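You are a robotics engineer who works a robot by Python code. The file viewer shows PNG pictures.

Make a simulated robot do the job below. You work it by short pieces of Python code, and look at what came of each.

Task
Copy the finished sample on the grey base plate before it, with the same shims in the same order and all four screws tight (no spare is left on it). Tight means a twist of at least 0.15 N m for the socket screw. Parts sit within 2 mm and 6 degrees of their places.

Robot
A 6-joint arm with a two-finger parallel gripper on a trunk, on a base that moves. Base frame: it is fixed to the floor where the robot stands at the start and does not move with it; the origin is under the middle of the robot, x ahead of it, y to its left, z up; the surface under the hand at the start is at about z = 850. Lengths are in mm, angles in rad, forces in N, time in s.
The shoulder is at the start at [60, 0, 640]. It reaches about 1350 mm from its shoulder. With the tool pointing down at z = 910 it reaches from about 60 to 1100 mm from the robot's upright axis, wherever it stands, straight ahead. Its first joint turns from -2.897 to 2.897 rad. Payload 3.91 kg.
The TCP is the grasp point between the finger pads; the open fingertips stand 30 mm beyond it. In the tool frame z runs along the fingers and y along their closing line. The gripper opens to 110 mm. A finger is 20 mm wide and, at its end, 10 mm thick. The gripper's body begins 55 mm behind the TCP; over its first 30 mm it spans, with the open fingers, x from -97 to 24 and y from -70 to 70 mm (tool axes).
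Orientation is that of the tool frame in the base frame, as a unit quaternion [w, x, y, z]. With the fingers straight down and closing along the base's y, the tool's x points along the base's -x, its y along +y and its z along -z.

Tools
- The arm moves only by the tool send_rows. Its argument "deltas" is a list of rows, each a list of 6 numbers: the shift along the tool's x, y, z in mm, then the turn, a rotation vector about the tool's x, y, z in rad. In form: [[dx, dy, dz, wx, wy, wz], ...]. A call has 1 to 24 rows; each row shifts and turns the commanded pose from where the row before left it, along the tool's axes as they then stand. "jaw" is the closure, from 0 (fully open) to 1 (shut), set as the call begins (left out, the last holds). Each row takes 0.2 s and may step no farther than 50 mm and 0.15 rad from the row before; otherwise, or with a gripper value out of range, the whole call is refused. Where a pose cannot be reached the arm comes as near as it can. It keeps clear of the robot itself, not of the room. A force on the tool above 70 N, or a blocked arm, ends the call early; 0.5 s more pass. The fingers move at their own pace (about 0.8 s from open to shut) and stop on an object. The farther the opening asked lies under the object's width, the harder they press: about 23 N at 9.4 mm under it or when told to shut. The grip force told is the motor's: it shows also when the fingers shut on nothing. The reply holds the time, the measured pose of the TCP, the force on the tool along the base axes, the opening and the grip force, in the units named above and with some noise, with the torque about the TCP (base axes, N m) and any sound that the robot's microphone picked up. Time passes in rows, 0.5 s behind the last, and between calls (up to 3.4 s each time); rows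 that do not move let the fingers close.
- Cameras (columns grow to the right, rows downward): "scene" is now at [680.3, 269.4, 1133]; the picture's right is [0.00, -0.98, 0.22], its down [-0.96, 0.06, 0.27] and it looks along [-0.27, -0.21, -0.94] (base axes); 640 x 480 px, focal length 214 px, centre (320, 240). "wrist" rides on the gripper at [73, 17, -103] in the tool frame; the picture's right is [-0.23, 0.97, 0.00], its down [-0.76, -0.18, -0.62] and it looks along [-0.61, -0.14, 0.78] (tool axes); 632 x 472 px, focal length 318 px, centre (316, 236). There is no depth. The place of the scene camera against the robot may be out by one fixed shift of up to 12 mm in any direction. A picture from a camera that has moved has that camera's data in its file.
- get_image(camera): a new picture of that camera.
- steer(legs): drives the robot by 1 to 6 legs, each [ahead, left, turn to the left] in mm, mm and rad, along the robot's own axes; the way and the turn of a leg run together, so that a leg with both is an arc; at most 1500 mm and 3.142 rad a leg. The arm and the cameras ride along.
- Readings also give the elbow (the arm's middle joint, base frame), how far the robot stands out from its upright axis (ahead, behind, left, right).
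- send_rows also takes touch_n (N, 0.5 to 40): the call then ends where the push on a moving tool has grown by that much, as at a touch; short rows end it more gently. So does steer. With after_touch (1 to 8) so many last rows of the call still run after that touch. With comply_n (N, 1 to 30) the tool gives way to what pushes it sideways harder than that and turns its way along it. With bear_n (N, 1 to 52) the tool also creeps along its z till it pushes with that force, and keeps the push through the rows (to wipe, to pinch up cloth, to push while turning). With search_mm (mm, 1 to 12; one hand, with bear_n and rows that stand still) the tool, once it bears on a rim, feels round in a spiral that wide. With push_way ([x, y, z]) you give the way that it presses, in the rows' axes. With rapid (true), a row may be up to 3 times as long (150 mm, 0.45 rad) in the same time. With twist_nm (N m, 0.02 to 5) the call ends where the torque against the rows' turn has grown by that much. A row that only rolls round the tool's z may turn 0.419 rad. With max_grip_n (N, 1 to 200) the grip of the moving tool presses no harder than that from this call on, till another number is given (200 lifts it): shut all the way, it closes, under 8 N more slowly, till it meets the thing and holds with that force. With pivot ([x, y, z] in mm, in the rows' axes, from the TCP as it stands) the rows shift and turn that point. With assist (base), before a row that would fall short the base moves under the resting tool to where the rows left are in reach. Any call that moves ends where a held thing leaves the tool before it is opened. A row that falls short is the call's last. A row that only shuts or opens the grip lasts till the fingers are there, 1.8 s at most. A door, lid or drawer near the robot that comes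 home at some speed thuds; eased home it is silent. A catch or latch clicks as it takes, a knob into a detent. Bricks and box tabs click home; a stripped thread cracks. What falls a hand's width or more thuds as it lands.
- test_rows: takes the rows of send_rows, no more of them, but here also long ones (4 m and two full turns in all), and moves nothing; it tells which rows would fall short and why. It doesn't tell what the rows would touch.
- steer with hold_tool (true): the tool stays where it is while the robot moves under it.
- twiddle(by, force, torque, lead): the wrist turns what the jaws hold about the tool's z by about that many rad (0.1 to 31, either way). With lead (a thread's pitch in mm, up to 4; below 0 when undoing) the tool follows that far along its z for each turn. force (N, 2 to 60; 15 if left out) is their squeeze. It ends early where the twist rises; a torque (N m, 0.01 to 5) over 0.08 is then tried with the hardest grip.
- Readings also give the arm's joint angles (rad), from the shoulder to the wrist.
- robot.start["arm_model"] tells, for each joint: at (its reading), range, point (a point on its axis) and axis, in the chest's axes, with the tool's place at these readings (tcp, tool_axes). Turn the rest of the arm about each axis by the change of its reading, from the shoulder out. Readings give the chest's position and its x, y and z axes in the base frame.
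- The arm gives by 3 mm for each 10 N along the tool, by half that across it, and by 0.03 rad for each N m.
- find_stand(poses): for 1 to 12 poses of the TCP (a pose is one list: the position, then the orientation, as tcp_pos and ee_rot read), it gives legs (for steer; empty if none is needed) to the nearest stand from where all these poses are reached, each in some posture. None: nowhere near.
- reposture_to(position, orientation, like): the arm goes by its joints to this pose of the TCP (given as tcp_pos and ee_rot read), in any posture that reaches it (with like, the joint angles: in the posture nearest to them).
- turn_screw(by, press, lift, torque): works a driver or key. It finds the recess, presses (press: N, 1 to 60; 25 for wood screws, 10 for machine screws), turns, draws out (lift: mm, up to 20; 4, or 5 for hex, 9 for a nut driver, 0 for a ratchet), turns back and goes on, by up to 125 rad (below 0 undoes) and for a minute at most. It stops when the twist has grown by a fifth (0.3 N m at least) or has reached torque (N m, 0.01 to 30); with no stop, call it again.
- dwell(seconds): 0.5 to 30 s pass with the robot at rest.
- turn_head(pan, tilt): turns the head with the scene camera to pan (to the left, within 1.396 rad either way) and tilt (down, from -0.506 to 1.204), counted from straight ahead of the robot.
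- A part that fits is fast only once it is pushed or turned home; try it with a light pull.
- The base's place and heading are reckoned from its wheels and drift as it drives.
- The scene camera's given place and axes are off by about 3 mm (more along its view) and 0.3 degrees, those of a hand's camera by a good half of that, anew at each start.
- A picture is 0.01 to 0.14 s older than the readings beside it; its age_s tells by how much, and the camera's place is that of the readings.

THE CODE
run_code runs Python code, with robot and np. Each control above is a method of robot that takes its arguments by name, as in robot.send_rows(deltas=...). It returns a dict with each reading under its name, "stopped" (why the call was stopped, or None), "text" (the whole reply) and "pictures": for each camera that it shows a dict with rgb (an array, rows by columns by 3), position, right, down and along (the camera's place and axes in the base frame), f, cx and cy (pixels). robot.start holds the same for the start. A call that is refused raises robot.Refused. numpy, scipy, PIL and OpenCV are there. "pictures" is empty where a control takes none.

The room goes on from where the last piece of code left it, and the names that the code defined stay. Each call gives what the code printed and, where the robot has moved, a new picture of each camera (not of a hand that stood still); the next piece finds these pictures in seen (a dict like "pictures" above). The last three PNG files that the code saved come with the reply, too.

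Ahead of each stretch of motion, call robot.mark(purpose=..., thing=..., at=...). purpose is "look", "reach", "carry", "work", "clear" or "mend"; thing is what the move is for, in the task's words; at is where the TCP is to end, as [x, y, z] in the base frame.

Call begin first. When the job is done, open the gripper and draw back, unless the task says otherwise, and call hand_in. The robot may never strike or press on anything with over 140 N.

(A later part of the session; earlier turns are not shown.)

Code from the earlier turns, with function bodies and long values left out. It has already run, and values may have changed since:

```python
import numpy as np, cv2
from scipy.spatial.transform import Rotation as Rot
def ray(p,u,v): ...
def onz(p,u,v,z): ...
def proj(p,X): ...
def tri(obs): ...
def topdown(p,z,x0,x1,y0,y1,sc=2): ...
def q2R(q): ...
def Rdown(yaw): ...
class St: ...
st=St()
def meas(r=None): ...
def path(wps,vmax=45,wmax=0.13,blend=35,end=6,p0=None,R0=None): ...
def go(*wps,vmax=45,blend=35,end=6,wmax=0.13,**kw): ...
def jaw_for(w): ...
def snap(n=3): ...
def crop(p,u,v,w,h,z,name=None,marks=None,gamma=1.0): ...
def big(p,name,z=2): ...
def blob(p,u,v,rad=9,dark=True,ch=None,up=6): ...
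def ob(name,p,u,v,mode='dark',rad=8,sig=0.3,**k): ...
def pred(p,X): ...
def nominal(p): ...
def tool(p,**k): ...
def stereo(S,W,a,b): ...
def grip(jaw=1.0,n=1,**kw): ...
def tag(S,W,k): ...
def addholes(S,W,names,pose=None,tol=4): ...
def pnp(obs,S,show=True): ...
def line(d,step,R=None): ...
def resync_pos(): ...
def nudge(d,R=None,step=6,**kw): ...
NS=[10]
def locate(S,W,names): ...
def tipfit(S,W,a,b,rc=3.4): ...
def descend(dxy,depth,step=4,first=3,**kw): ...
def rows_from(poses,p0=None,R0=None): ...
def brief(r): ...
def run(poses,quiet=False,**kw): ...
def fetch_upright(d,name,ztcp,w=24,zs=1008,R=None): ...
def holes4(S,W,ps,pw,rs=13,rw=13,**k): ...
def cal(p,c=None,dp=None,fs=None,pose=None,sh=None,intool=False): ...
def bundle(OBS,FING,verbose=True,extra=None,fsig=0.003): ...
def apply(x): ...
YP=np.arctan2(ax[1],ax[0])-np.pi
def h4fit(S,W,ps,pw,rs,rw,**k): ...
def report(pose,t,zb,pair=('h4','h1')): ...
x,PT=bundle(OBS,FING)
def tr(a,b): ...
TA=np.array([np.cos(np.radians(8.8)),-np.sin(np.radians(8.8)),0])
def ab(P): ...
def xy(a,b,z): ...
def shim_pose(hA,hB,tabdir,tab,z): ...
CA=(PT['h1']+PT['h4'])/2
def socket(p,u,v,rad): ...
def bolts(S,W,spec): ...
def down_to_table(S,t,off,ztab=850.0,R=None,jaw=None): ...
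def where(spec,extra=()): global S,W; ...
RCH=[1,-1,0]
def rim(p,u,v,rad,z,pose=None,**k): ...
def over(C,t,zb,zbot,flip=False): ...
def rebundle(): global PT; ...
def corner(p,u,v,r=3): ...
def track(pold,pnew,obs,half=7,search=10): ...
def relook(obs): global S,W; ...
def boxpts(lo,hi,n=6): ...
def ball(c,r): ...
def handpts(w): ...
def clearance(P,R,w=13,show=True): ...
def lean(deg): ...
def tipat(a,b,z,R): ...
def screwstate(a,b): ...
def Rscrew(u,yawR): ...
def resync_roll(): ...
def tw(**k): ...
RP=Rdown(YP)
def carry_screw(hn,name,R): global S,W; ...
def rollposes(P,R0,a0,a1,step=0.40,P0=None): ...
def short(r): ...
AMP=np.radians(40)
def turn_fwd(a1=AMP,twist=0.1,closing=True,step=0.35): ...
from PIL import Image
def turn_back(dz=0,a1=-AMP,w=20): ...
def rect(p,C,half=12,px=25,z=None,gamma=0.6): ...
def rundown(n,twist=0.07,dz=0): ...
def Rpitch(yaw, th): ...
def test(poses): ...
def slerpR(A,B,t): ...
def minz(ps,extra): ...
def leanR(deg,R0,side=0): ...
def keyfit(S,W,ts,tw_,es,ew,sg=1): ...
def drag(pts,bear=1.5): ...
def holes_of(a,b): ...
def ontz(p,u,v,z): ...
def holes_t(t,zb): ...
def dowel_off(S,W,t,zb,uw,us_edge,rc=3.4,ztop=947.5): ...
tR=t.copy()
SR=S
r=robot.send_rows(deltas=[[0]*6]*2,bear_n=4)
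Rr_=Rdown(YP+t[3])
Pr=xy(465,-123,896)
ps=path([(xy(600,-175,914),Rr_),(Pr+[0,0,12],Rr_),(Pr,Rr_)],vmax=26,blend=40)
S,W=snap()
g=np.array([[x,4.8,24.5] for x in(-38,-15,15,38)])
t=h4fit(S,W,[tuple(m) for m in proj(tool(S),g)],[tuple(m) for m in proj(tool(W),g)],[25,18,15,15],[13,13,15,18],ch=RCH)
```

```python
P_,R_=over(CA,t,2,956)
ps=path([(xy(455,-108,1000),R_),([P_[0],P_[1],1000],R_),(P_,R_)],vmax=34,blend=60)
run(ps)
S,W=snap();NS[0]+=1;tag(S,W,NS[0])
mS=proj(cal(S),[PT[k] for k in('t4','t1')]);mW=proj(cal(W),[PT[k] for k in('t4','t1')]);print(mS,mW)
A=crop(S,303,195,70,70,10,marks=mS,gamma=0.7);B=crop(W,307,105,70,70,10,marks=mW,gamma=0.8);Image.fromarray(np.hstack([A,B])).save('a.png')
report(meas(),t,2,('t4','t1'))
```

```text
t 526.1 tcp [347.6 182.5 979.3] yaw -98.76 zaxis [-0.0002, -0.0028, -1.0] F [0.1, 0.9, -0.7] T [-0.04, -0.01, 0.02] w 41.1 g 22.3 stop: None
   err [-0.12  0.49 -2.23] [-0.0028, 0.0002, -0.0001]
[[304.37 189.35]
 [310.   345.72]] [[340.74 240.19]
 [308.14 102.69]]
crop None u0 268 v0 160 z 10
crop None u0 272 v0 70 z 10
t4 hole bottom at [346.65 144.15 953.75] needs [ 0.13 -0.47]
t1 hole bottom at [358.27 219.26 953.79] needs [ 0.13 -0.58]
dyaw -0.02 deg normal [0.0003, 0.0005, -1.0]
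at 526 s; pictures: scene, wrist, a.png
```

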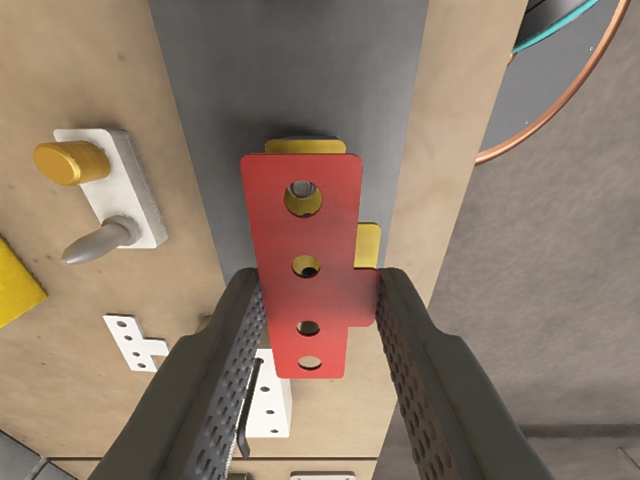

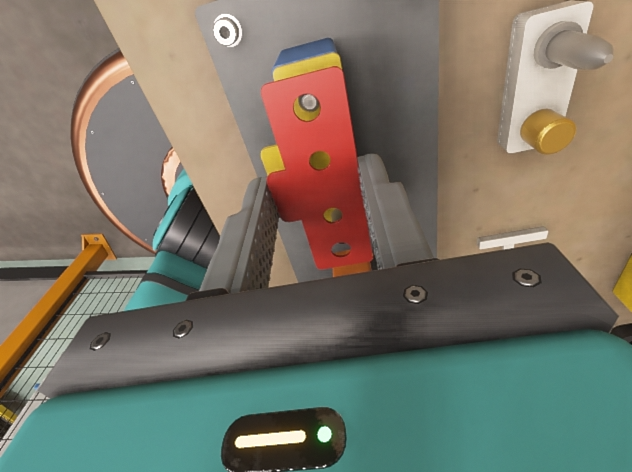

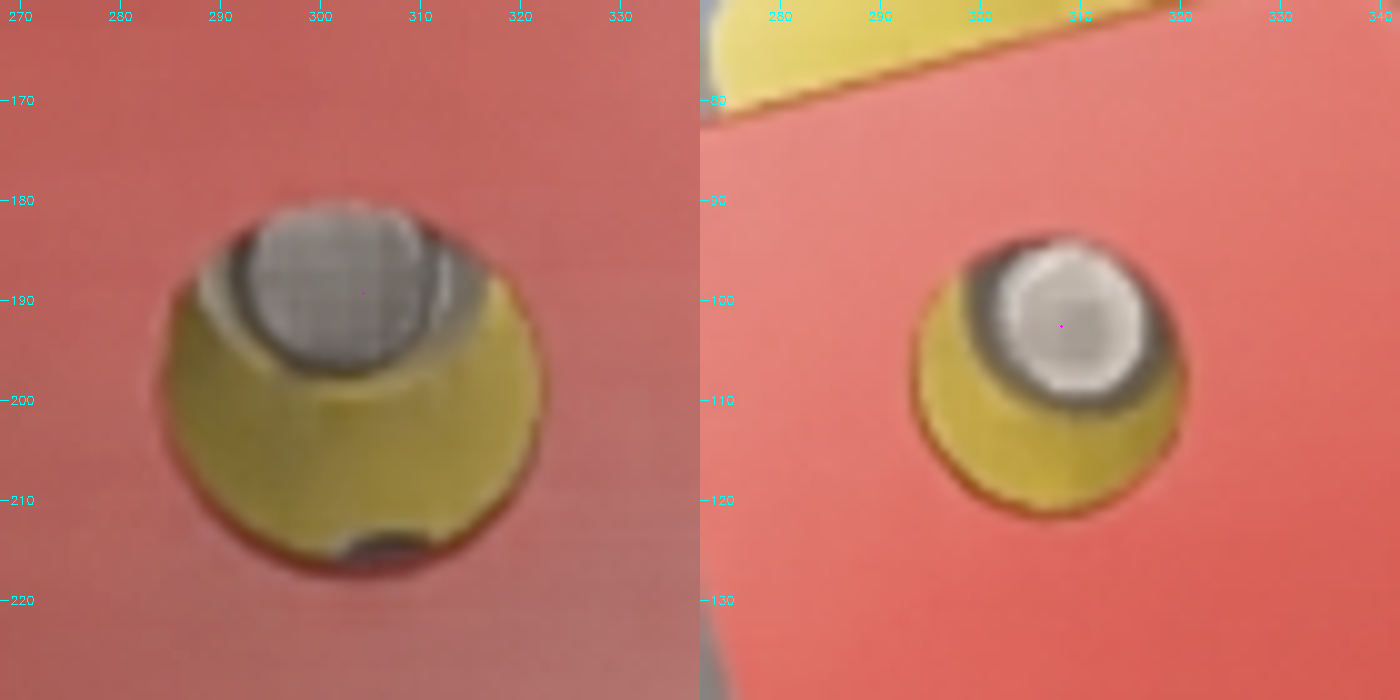

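```python
e=dowel_off(S,W,t,2,(309.3,101.7),(302,198))
descend(e[:2]*0.7,27,step=3,first=3,touch_n=2.5)
report(meas(),t,2,('t4','t1'))
```

```text
t4 tool [-39.04   5.95  31.8 ] off [-1.08  1.05]
t1 tool [37.72  5.7  31.8 ] off [-0.32  0.77]
world [ 0.79 -0.83  0.  ]
t 528.7 tcp [349.5 182.6 953.8] yaw -98.76 zaxis [-0.0002, -0.0028, -1.0] F [-0.2, -1.2, -0.5] T [-0.01, -0.03, -0.02] w 41.1 g 23.2 stop: stopped in row 9: the force on the tool changed by as much as was asked; the commanded pose now lies on the row's line, as far along as the tool got
   err [0. 0. 0.] [-0.0028, 0.0002, -0.0001]
t4 hole bottom at [348.55 144.25 928.25] needs [-1.77 -0.57]
t1 hole bottom at [360.17 219.36 928.29] needs [-1.77 -0.68]
dyaw -0.02 deg normal [0.0003, 0.0005, -1.0]
at 529 s; pictures: scene, wrist
```

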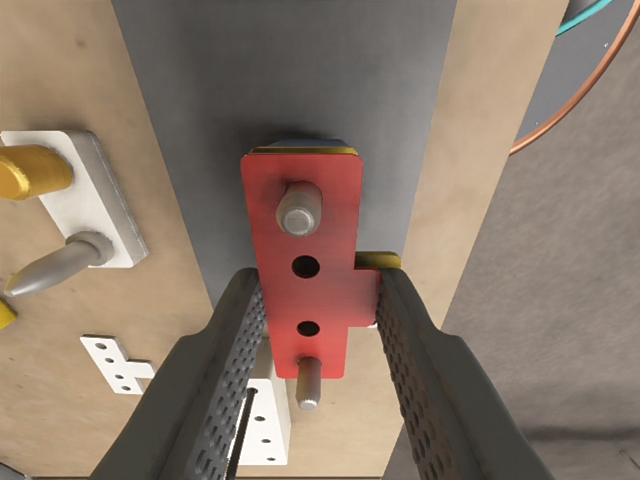

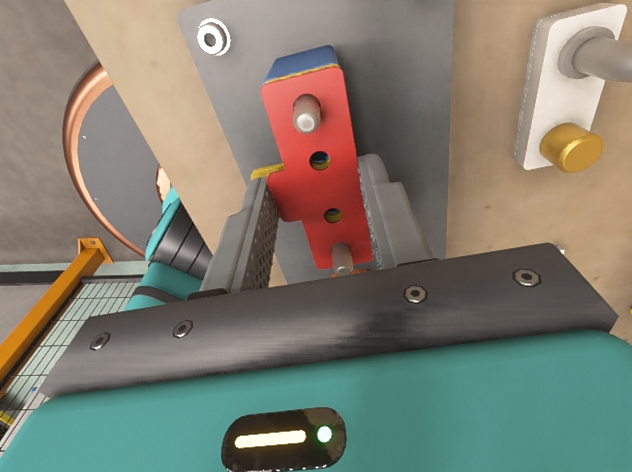

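```python
bA=np.array([645.9,-251.1,865.5]);bB=np.array([570.2,-247.6,865.5]);cb=(bA+bB)/2;u=(bB-bA)/np.linalg.norm(bB-bA);n=np.array([u[1],-u[0],0]);print(n)
yB=np.arctan2(-n[0],n[1]);RB=Rdown(yB);PB=cb+n*20;PB[2]=886;print(np.degrees(yB),PB,RB[:,0])
robot.mark(purpose="clear",thing="red shim",at=[float(st.cp[0]),float(st.cp[1]),1000])
run([(st.cp+[0,0,1.5],st.cR.copy())]*3,jaw=jaw_for(58),quiet=True)
robot.mark(purpose="reach",thing="second black bracket",at=[float(x) for x in PB])
ps=path([(st.cp+[0,0,46],st.cR),(xy(440,-110,1000),slerpR(RP,RB,0.55)),(PB+[0,0,70],RB),(PB+[0,0,32],RB)],vmax=49.5,blend=45)
print(len(ps),min([clearance(P,R,90,False) for P,R in ps],key=lambda m:m[1]))
print([np.round(ab(P)).astype(int).tolist() for P,R in ps])
run(ps,jaw=jaw_for(90))
S,W=snap();NS[0]+=1;tag(S,W,NS[0])
HB=holes_of(bA,bB);mS=proj(cal(S),HB);mW=proj(cal(W),HB);print(mS,mW)
crop(S,340,260,260,260,4,'a.png',marks=mS,gamma=0.6);crop(W,280,170,260,260,4,'b.png',marks=mW,gamma=0.6);
```

```text
[0.05 1.   0.  ]
-2.6471930960835786 [ 608.97 -229.37  886.  ] [-1.    0.05  0.  ]
19 (('fingers', 'plinth'), 42.7)
[[317, 234, 967], [318, 232, 991], [330, 200, 1001], [346, 155, 1001], [361, 111, 1001], [377, 66, 1001], [393, 22, 1000], [409, -23, 1000], [425, -68, 1000], [446, -100, 998], [475, -114, 992], [507, -118, 985], [540, -122, 978], [572, -126, 970], [602, -129, 964], [626, -132, 958], [637, -134, 939], [637, -134, 924], [637, -134, 918]]
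t 533.6 tcp [ 606.7 -230.4  921.7] yaw -2.86 zaxis [-0.0, -0.002, -1.0] F [-0.3, 0.2, 0.5] T [0.02, -0.03, 0.02] w 89.5 g 0.0 stop: None
   err [-2.27 -1.03  3.7 ] [-0.002, 0.0, -0.0038]
[[375.62 168.6 ]
 [369.69 220.49]
 [363.69 272.97]
 [360.03 304.96]] [[302.05 224.69]
 [292.04 194.25]
 [276.5  146.98]
 [262.11 103.19]]
crop a.png u0 210 v0 130 z 4
crop b.png u0 150 v0 40 z 4
at 534 s; pictures: scene, wrist, a.png, b.png
```

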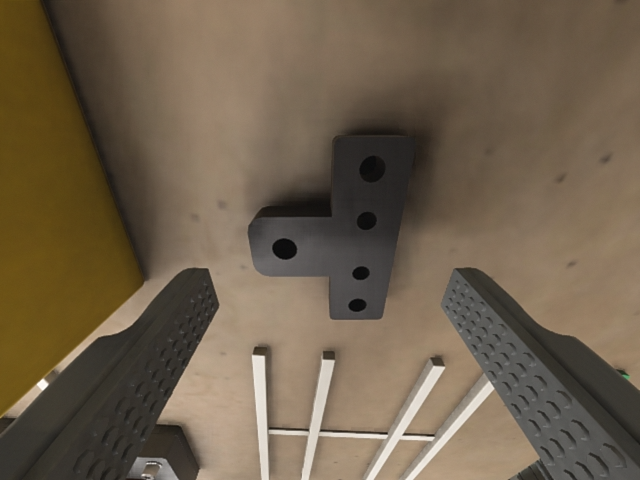

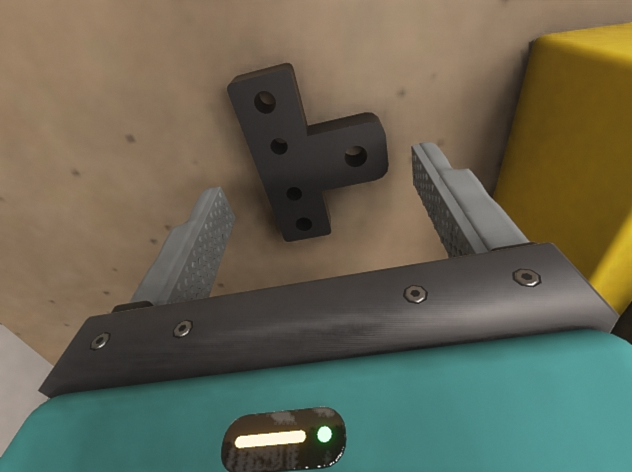

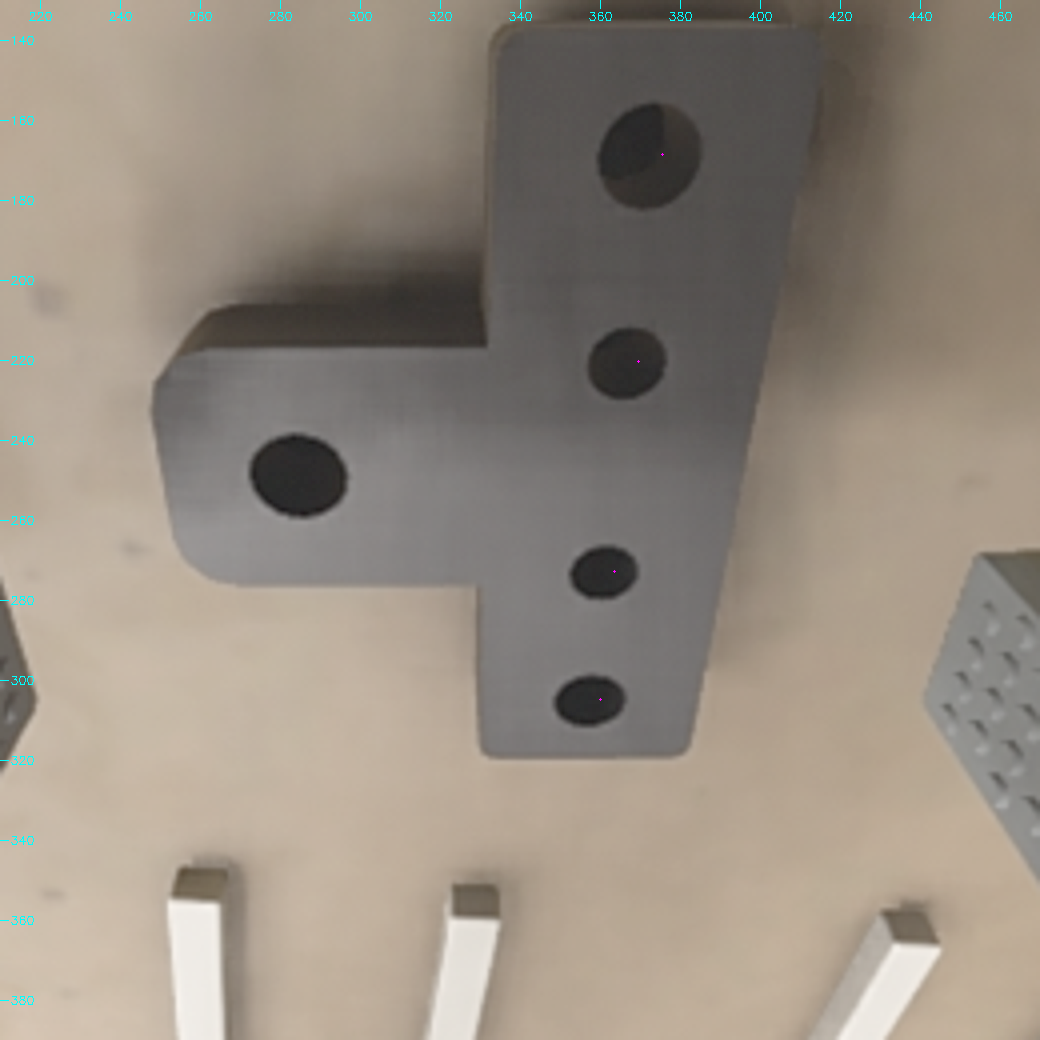

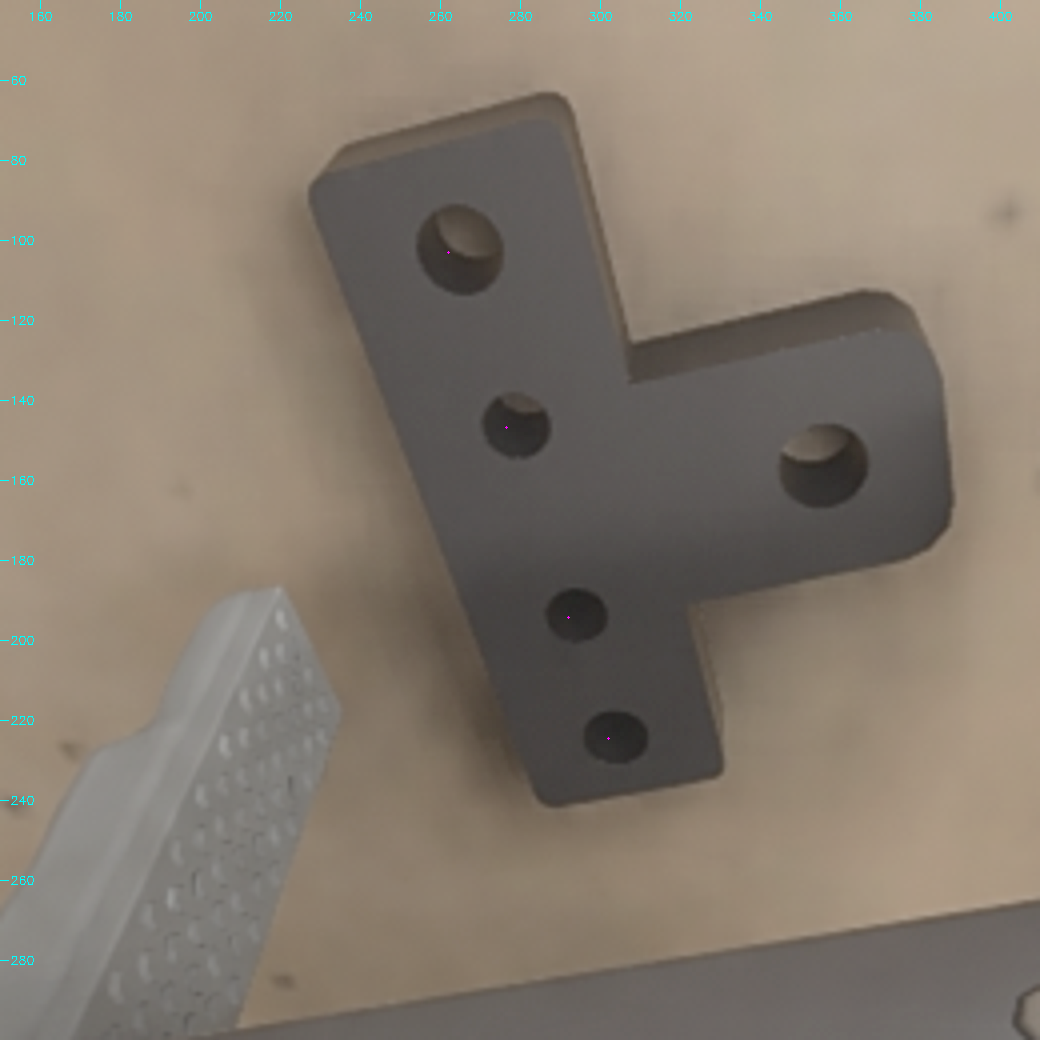

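```python
t=h4fit(S,W,[(372.2,169),(366.6,220.7),(360.8,273),(357.4,305)],[(304,224.2),(294.2,193.7),(279.2,146.3),(265,102.3)],[None]*4,[None]*4)
P,R=meas();d=R@(t[:3]-[0,-20,17.5]);print(d)
descend(d[:2],-d[2],step=5,first=5,touch_n=3)
grip(1.0)
robot.mark(purpose="carry",thing="second black bracket, onto the blue stack",at=[float(CA[0]+20),float(CA[1]-3),959])
go((st.cp+[0,0,28],st.cR),vmax=15)
S,W=snap();NS[0]+=1;tag(S,W,NS[0])
g=np.array([[x,-20,17.5] for x in(-38,-15,15,38)]);mS=proj(tool(S),g);mW=proj(tool(W),g)
crop(S,340,280,260,260,4,'a.png',marks=mS,gamma=0.6);crop(W,280,170,260,260,4,'b.png',marks=mW,gamma=0.6);
```

```text
part centre [ -2.2  -17.3   56.24] yaw -0.10 pitch -0.08 deg res [ 0.07 -0.14  0.   -0.    0.07  0.09 -0.03  0.01  0.1   0.04  0.11 -0.03 -0.09 -0.1   0.03 -0.06]
[  2.33   2.51 -38.74]
t 535.8 tcp [ 610.2 -230.   881.5] yaw -2.86 zaxis [-0.0, -0.002, -1.0] F [0.1, 0.3, 0.5] T [0.0, 0.01, 0.0] w 89.5 g 0.0 stop: None
   err [-1.11 -3.14  2.24] [-0.002, 0.0, -0.0038]
t 536.8 tcp [ 610.1 -230.2  881.9] yaw -2.86 zaxis [-0.0, -0.002, -1.0] F [1.9, 1.6, 0.3] T [-0.08, 0.17, 0.02] w 71.7 g 23.2 stop: None
   >> mean force: [-0.01, 0.97, 0.39]
   err [-1.21 -3.34  2.64] [-0.002, 0.0, -0.0038]
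t 537.9 tcp [ 609.7 -228.7  910.2] yaw -2.86 zaxis [0.004, -0.0001, -1.0] F [0.0, 0.1, -5.0] T [0.04, -0.03, 0.01] w 71.7 g 22.8 stop: None
   err [-1.61 -1.84  2.94] [-0.0001, -0.004, -0.0038]
crop a.png u0 210 v0 150 z 4
crop b.png u0 150 v0 40 z 4
at 538 s; pictures: scene, wrist, a.png, b.png
```

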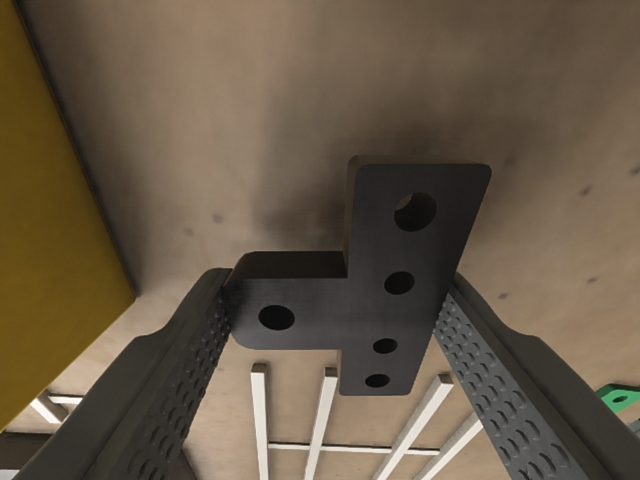

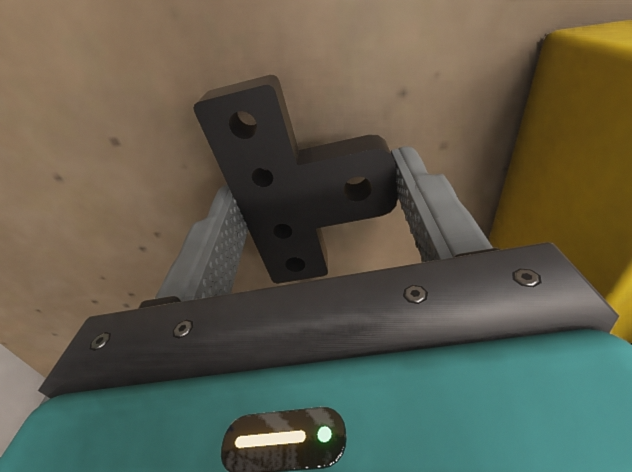

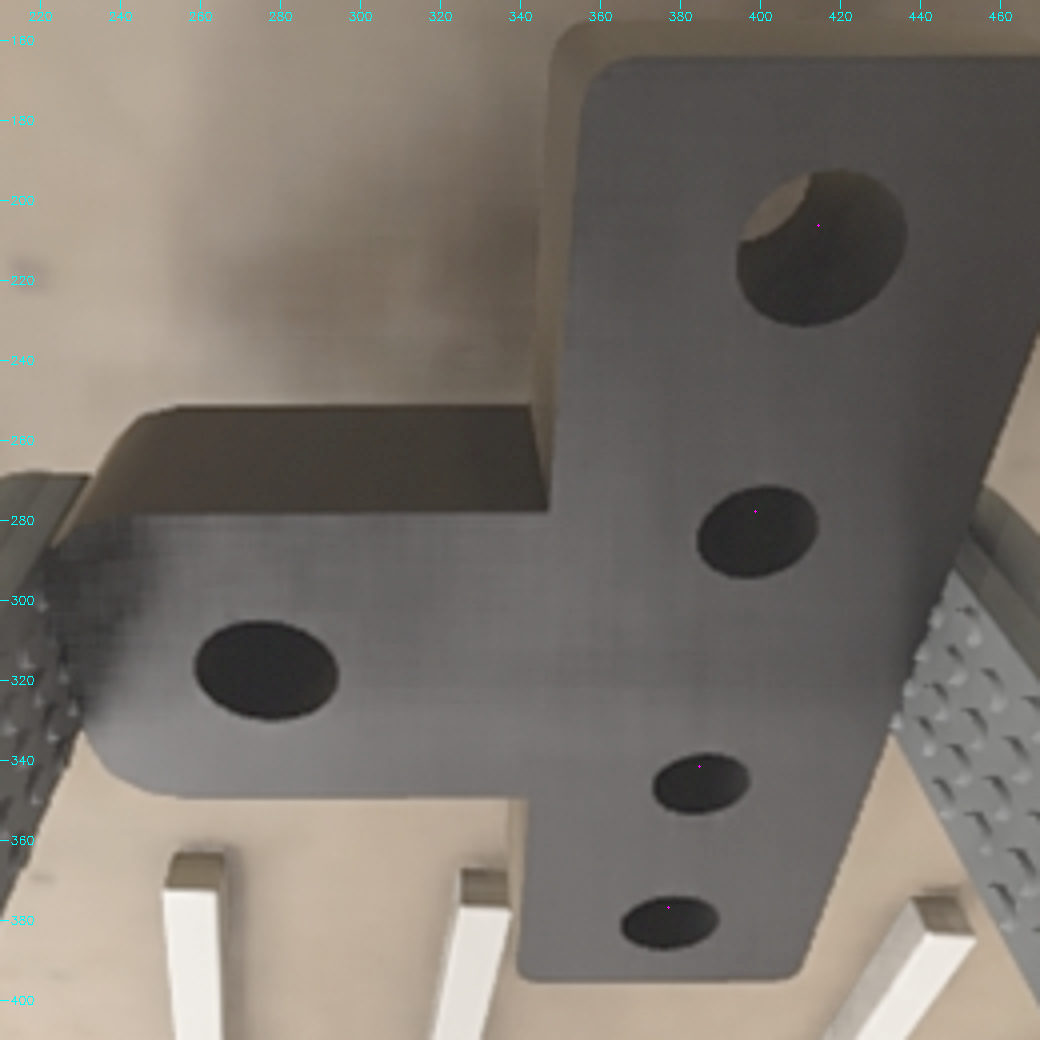

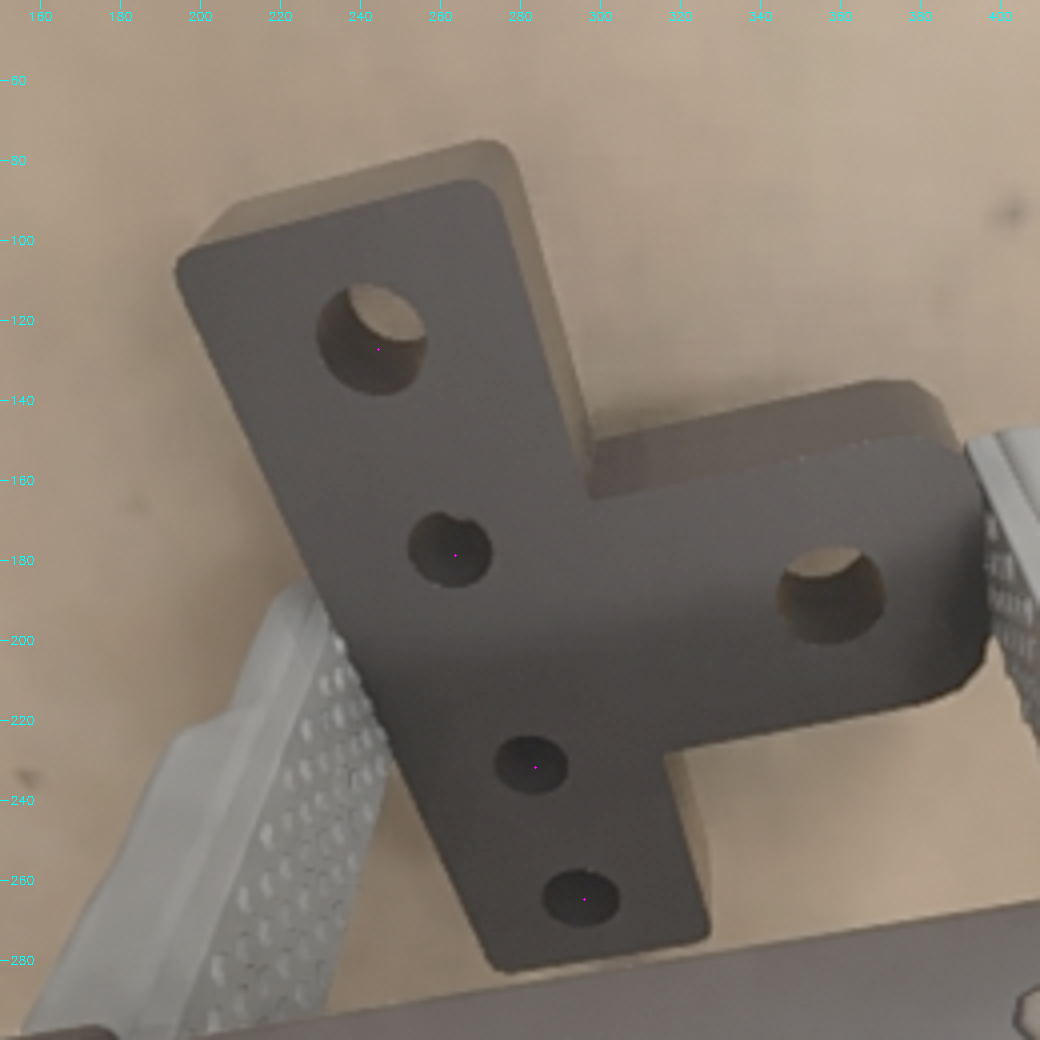

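```python
t=h4fit(S,W,[(415.4,212),(399.3,282.8),(385.2,345.8),(377.3,380.5)],[(295.3,264.4),(282.8,231.2),(262.5,177.2),(243,124.7)],[None]*4,[None]*4)
P_,R_=over(CA,t,16,956)
ps=path([(xy(600,-135,965),st.cR),(xy(450,-105,1006),slerpR(RB,R_,0.55)),([P_[0],P_[1],1008],R_),(P_,R_)],vmax=36,blend=55)
print(len(ps),min([clearance(P,R,72,False) for P,R in ps],key=lambda m:m[1]));print([np.round(ab(P)).astype(int).tolist() for P,R in ps])
run(ps)
S,W=snap();NS[0]+=1;tag(S,W,NS[0])
mS=proj(cal(S),[PT[k] for k in('t4','t1')]);mW=proj(cal(W),[PT[k] for k in('t4','t1')]);print(mS,mW)
A=crop(S,410,205,70,70,10,marks=mS,gamma=0.6);B=crop(W,246,120,70,70,10,marks=mW,gamma=0.6);Image.fromarray(np.hstack([A,B])).save('a.png')
report(meas(),t,16,('t4','t1'))
```

```text
part centre [  1.25 -20.08  16.7 ] yaw 0.08 pitch -0.05 deg res [-0.06  0.11  0.03  0.03 -0.11 -0.07 -0.08 -0.02 -0.09  0.05 -0.1  -0.14  0.   -0.   -0.06  0.3 ]
22 (('fingers', 'plinth'), 49.5)
[[632, -131, 917], [619, -133, 937], [595, -133, 962], [571, -129, 973], [551, -125, 978], [531, -121, 984], [511, -117, 989], [491, -112, 995], [471, -103, 1000], [451, -87, 1004], [435, -57, 1006], [424, -25, 1006], [413, 8, 1007], [403, 40, 1007], [392, 73, 1007], [382, 106, 1007], [371, 138, 1007], [361, 171, 1008], [350, 204, 1008], [342, 227, 1007], [341, 232, 994], [341, 232, 989]]
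t 542.7 tcp [372.2 178.8 987.5] yaw -98.76 zaxis [0.0035, -0.0102, -0.9999] F [0.0, 0.9, -5.8] T [0.0, -0.04, -0.04] w 71.7 g 23.0 stop: None
   err [-0.05  1.79 -1.2 ] [-0.0102, -0.0035, -0.0009]
[[378.13 183.38]
 [359.47 332.03]] [[298.05 238.46]
 [253.55 110.39]]
crop None u0 375 v0 170 z 10
crop None u0 211 v0 85 z 10
t4 hole bottom at [346.81 145.2  955.09] needs [-0.03 -1.52]
t1 hole bottom at [358.49 220.3  954.3 ] needs [-0.09 -1.61]
dyaw 0.03 deg normal [0.0034, -0.011, -0.9999]
at 543 s; pictures: scene, wrist, a.png
```

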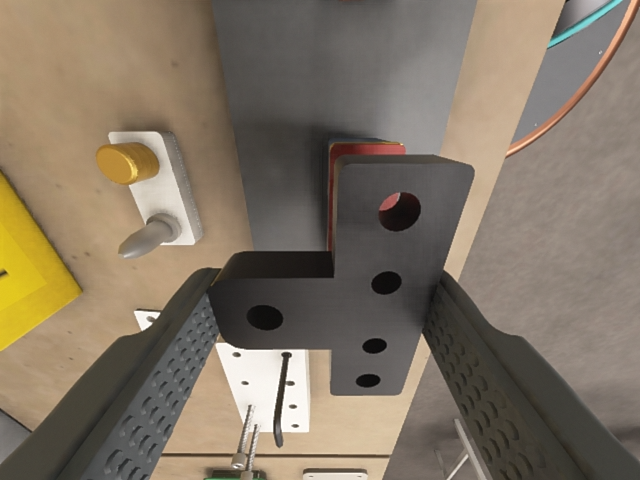

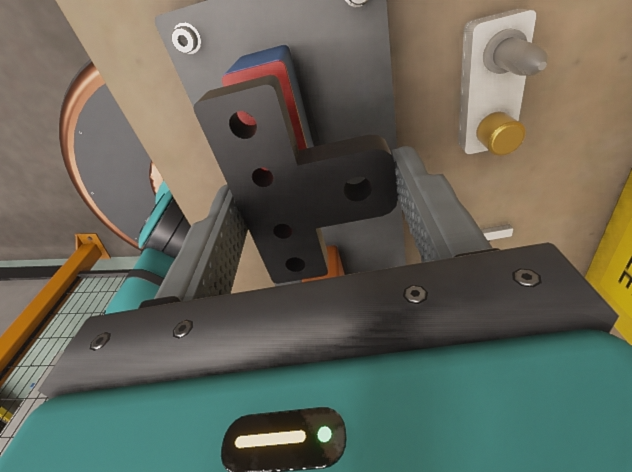

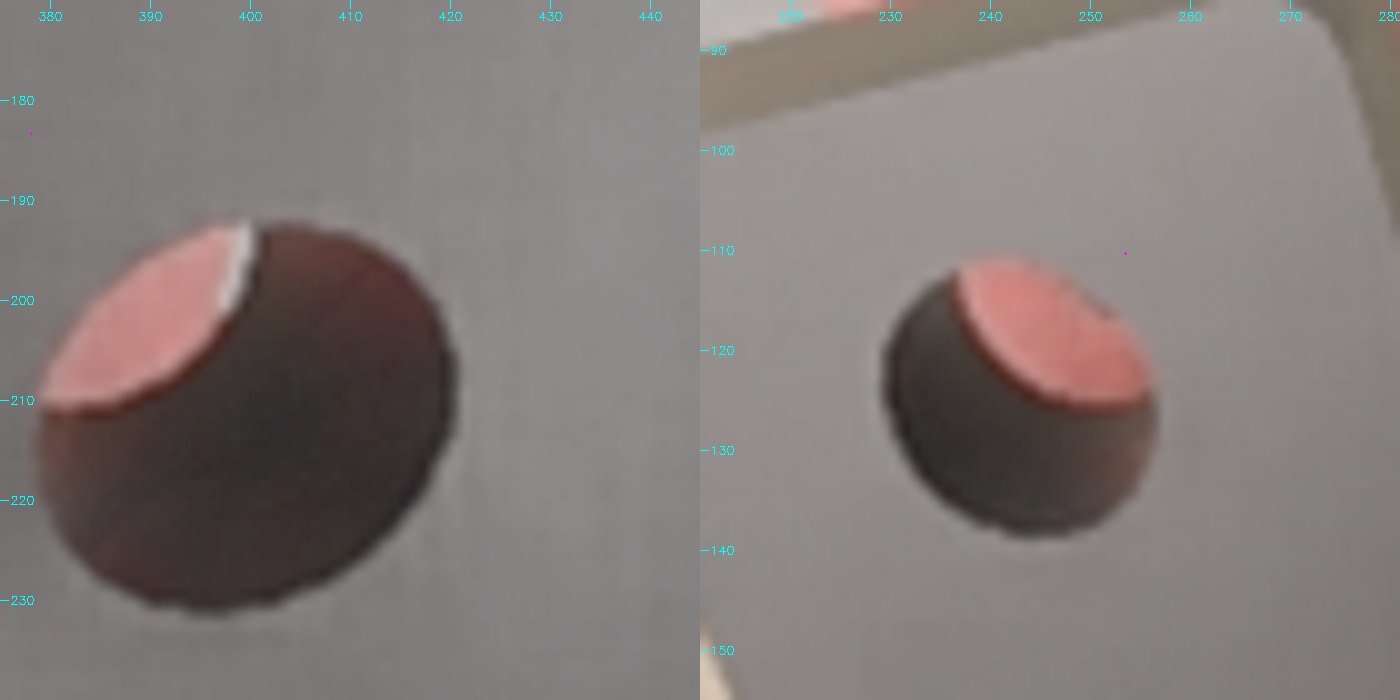

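```python
mS=proj(cal(S),[PT['gold'],PT['grey']]);mW=proj(cal(W),[PT['gold'],PT['grey'],PT['bolt2'],PT['bolt']]);print(mS,mW)
A=crop(S,125,200,120,120,6,marks=mS);B=crop(W,505,100,120,120,6,marks=mW);Image.fromarray(np.hstack([A,B])).save('a.png')
A=crop(W,186,38,50,50,12,marks=mW);B=crop(W,358,10,50,50,12,marks=mW);Image.fromarray(np.hstack([A,B])).save('b.png')
pose=where([('bolt2','w')]);report(pose,t,16,('t4','t1'))
```

```text
[[111.94 164.32]
 [118.14 255.17]] [[509.97 140.38]
 [545.    66.79]
 [184.32  41.07]
 [361.68  -9.91]]
crop None u0 65 v0 140 z 6
crop None u0 445 v0 40 z 6
crop None u0 161 v0 13 z 12
crop None u0 333 v0 -15 z 12
[('bolt2', 'w', 182.6, 40.7)]
pnp 1 d [ 0.69 -0.48 -0.26] [-0.12 -0.15 -0.05] rms 0.0037306704959119 []
t4 hole bottom at [347.51 144.72 954.83] needs [-0.73 -1.03]
t1 hole bottom at [359.19 219.81 954.04] needs [-0.79 -1.13]
dyaw 0.04 deg normal [0.0035, -0.0111, -0.9999]
at 543 s; pictures: a.png, b.png
```

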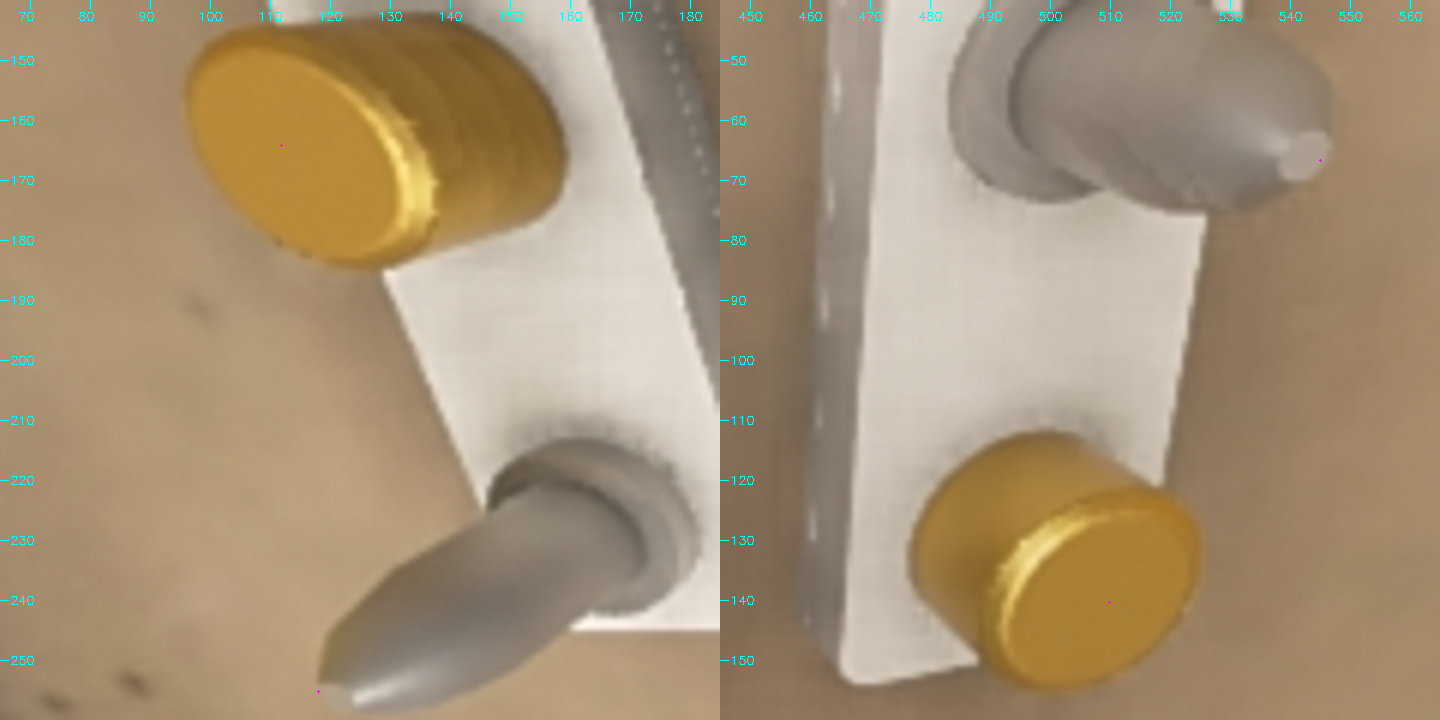

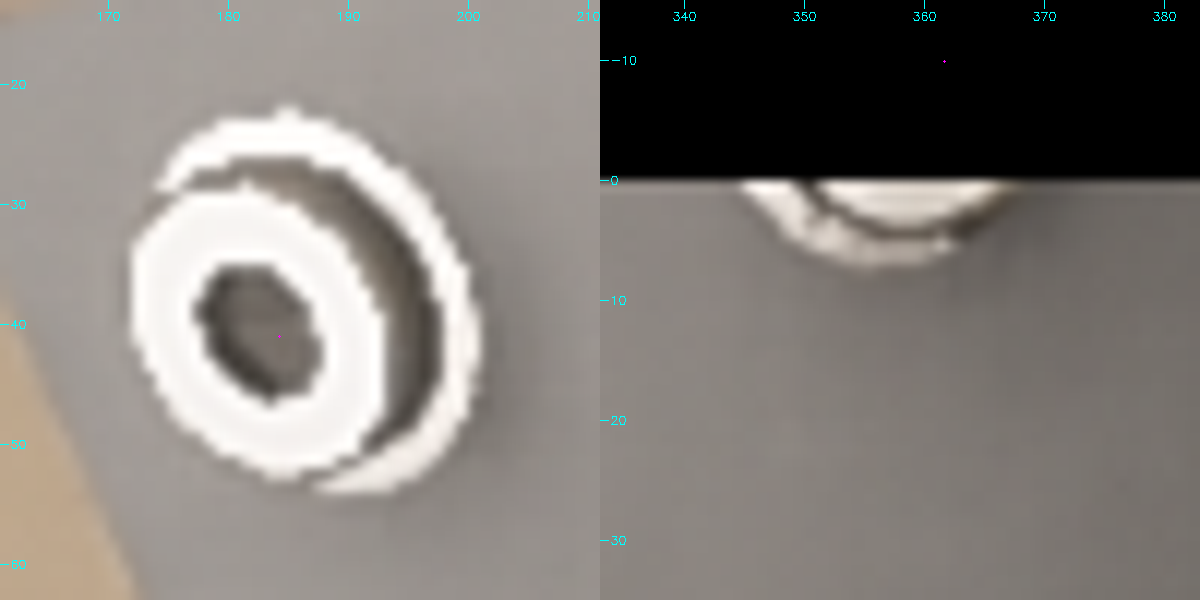

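```python
Rc=Rot.from_rotvec([0.008,0.002,0]).as_matrix()@st.cR
p1=st.cp+[-0.2,-1.3,-3]
ps=[(p1,Rc)]+[(p1+[0,0,-3.0*k],Rc) for k in range(1,12)]
r=robot.send_rows(deltas=rows_from(ps),touch_n=4);st.last=r;brief(r);st.cR=Rc;st.cp=meas()[0].copy()
report(meas(),t,16,('t4','t1'))
```

```text
t 545.7 tcp [371.2 176.7 956.9] yaw -98.76 zaxis [-0.0041, 0.0017, -1.0] F [-0.3, -0.9, -3.2] T [-0.01, -0.03, 0.05] w 71.7 g 23.0 stop: stopped in row 12: the force on the tool changed by as much as was asked; the commanded pose now lies on the row's line, as far along as the tool got
t4 hole bottom at [345.56 143.49 924.28] needs [1.22 0.2 ]
t1 hole bottom at [357.24 218.59 924.3 ] needs [1.16 0.09]
dyaw 0.03 deg normal [-0.0042, 0.0009, -1.0]
at 546 s; pictures: scene, wrist
```

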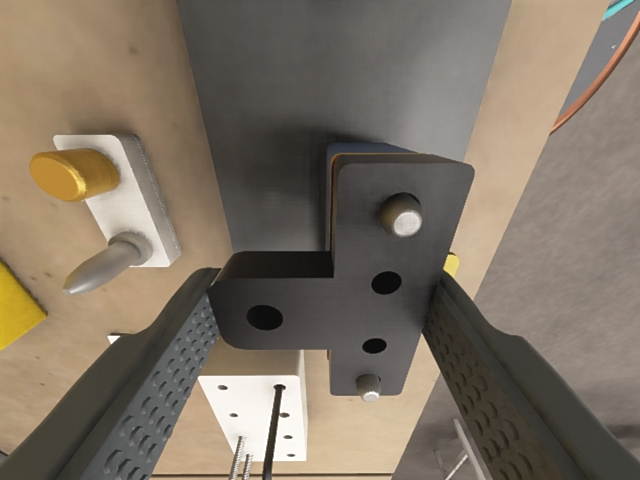

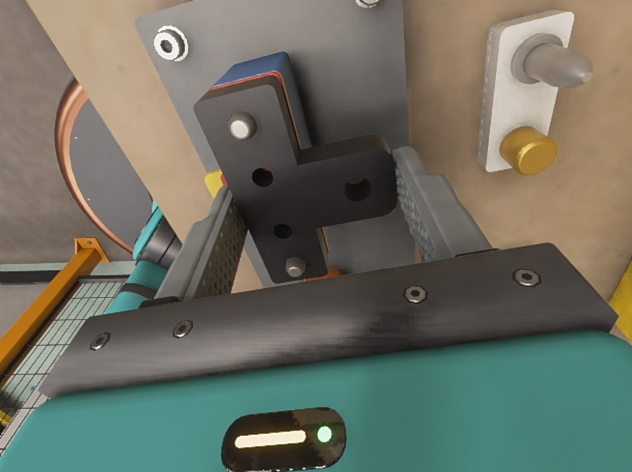

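```python
robot.mark(purpose="clear",thing="second black bracket",at=[float(st.cp[0]),float(st.cp[1]),1000])
RA=RP@Rot.from_euler('z',-AMP).as_matrix()
d=PT['s2']
ps=[(st.cp.copy(),st.cR.copy())]+path([([st.cp[0],st.cp[1],1004],RP),([d[0],d[1],1004],RA),([d[0],d[1],980],RA)],vmax=45,blend=22)
print([np.round(ab(P)).astype(int).tolist() for P,R in ps])
run(ps[:3],jaw=jaw_for(84),quiet=True) if False else None
run(ps[:1],jaw=jaw_for(84))
robot.mark(purpose="reach",thing="third socket screw",at=[float(d[0]),float(d[1]),961.5])
run(ps[1:3],quiet=True) if False else None
run(ps[1:])
S,W=snap();NS[0]+=1;tag(S,W,NS[0])
mS=proj(cal(S),[d]);mW=proj(cal(W),[d])
A=crop(S,*mS[0],70,70,10,marks=mS,gamma=0.8);B=crop(W,*mW[0],70,70,10,marks=mW,gamma=0.8);Image.fromarray(np.hstack([A,B])).save('a.png')
```

```text
[[340, 231, 957], [340, 231, 968], [340, 233, 992], [351, 263, 1004], [365, 303, 1004], [379, 343, 1004], [393, 383, 1004], [406, 423, 1004], [417, 454, 1004], [425, 476, 1000], [426, 478, 986], [426, 478, 980]]
t 546.3 tcp [371.2 176.8 957.1] yaw -98.76 zaxis [-0.0022, 0.0087, -1.0] F [-0.7, 0.2, 0.2] T [-0.01, 0.0, -0.03] w 83.8 g 0.1 stop: None
   >> mean force: [-0.11, -0.05, -1.33]
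   err [0.  0.1 0.2] [0.0007, 0.0002, -0.0009]
t 549.7 tcp [495.3 405.3 979.7] yaw -58.82 zaxis [-0.0027, -0.0008, -1.0] F [0.6, 0.0, 0.2] T [0.01, 0.02, 0.02] w 83.8 g 0.1 stop: None
   err [ 1.51 -1.99 -0.3 ] [-0.0008, 0.0027, -0.0006]
crop None u0 290 v0 242 z 10
crop None u0 280 v0 137 z 10
at 550 s; pictures: scene, wrist, a.png
```

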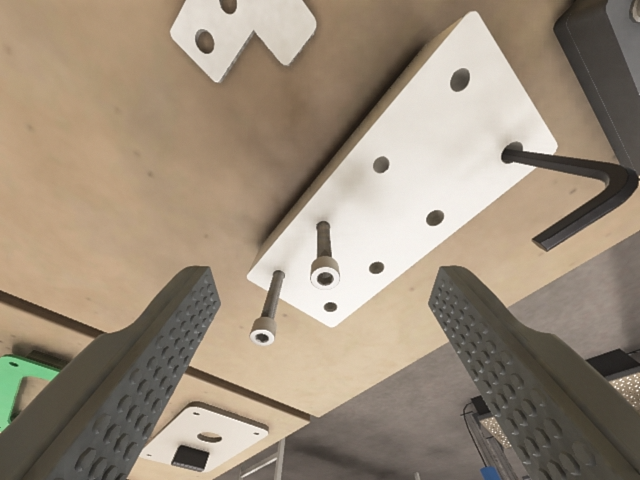

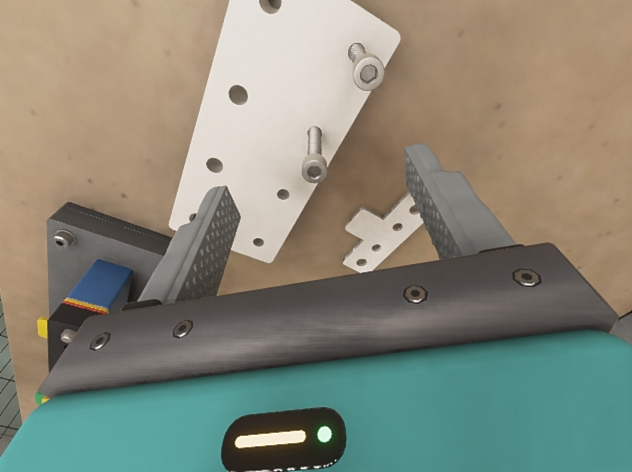

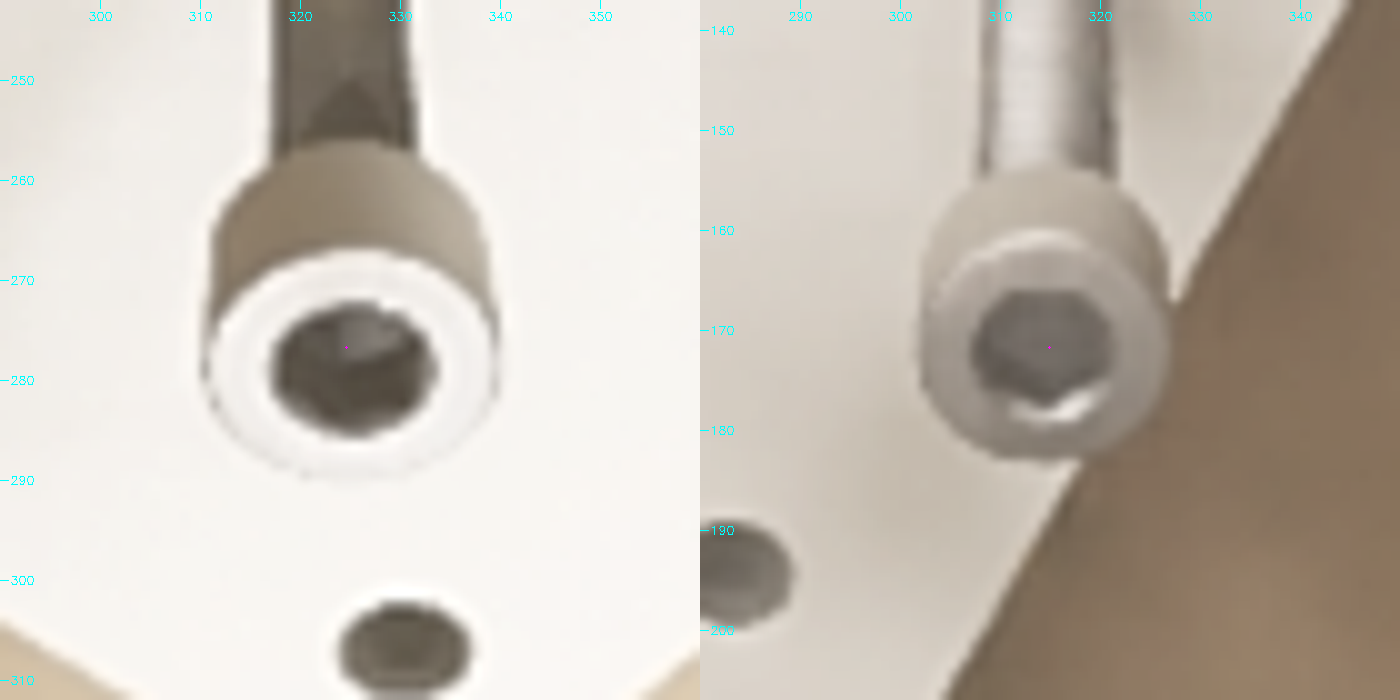

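```python
X,e=tri([(cal(S),325.2,278.4),(cal(W),314.4,171.6)]);print(X,e)
P,R=meas()
descend((X-P)[:2]*0.8,P[2]-(X[2]+21),step=6,first=4,jaw=jaw_for(24))
grip(1.0)
print(PT['h2'],PT['h3'])
h=PT['h2']
robot.mark(purpose="carry",thing="third socket screw, into the blue stack",at=[float(h[0]),float(h[1]),975])
r=run(line([0,0,45],5),touch_n=8)
if not r['stopped']:
    go(([st.cp[0],st.cp[1],1078],RA),([h[0],h[1],1078],RA),([h[0],h[1],1060],RA),vmax=40,blend=20)
    S,W=snap();NS[0]+=1;tag(S,W,NS[0])
    A=crop(S,322,215,70,70,10,gamma=0.6);B=crop(W,318,128,70,70,10,gamma=0.6);Image.fromarray(np.hstack([A,B])).save('a.png')
```

```text
[493.39 407.57 941.24] [[-0.0, -0.0], [-0.0, 0.0]]
t 550.8 tcp [493.7 407.4 963.1] yaw -58.82 zaxis [0.0045, -0.0002, -1.0] F [-0.4, 0.0, 0.1] T [0.0, 0.01, -0.02] w 23.9 g 0.1 stop: None
   err [ 1.43 -1.7   0.56] [-0.0002, -0.0045, -0.0006]
t 552.0 tcp [493.8 407.3 963.6] yaw -58.82 zaxis [0.0042, -0.0047, -1.0] F [-0.5, -0.5, 1.8] T [-0.08, 0.03, -0.02] w 11.9 g 22.8 stop: None
   >> mean force: [0.02, -0.01, 0.33]
   err [ 1.53 -1.8   1.06] [-0.0047, -0.0042, -0.0006]
[354.92 195.97 875.58] [350.3  166.36 875.55]
t 554.3 tcp [ 493.4  408.7 1005.5] yaw -58.82 zaxis [0.0035, -0.002, -1.0] F [-1.0, -0.7, 0.1] T [-0.03, -0.03, 0.01] w 11.9 g 23.1 stop: None
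   err [ 1.13 -0.4  -2.04] [-0.002, -0.0035, -0.0006]
t 557.6 tcp [ 355.7  192.6 1063.4] yaw -58.82 zaxis [0.0035, -0.002, -1.0] F [0.2, 0.6, 0.3] T [-0.01, 0.01, -0.04] w 11.9 g 23.1 stop: None
   err [ 0.78 -3.37  3.4 ] [-0.002, -0.0035, -0.0006]
crop None u0 287 v0 180 z 10
crop None u0 283 v0 93 z 10
at 558 s; pictures: scene, wrist, a.png
```

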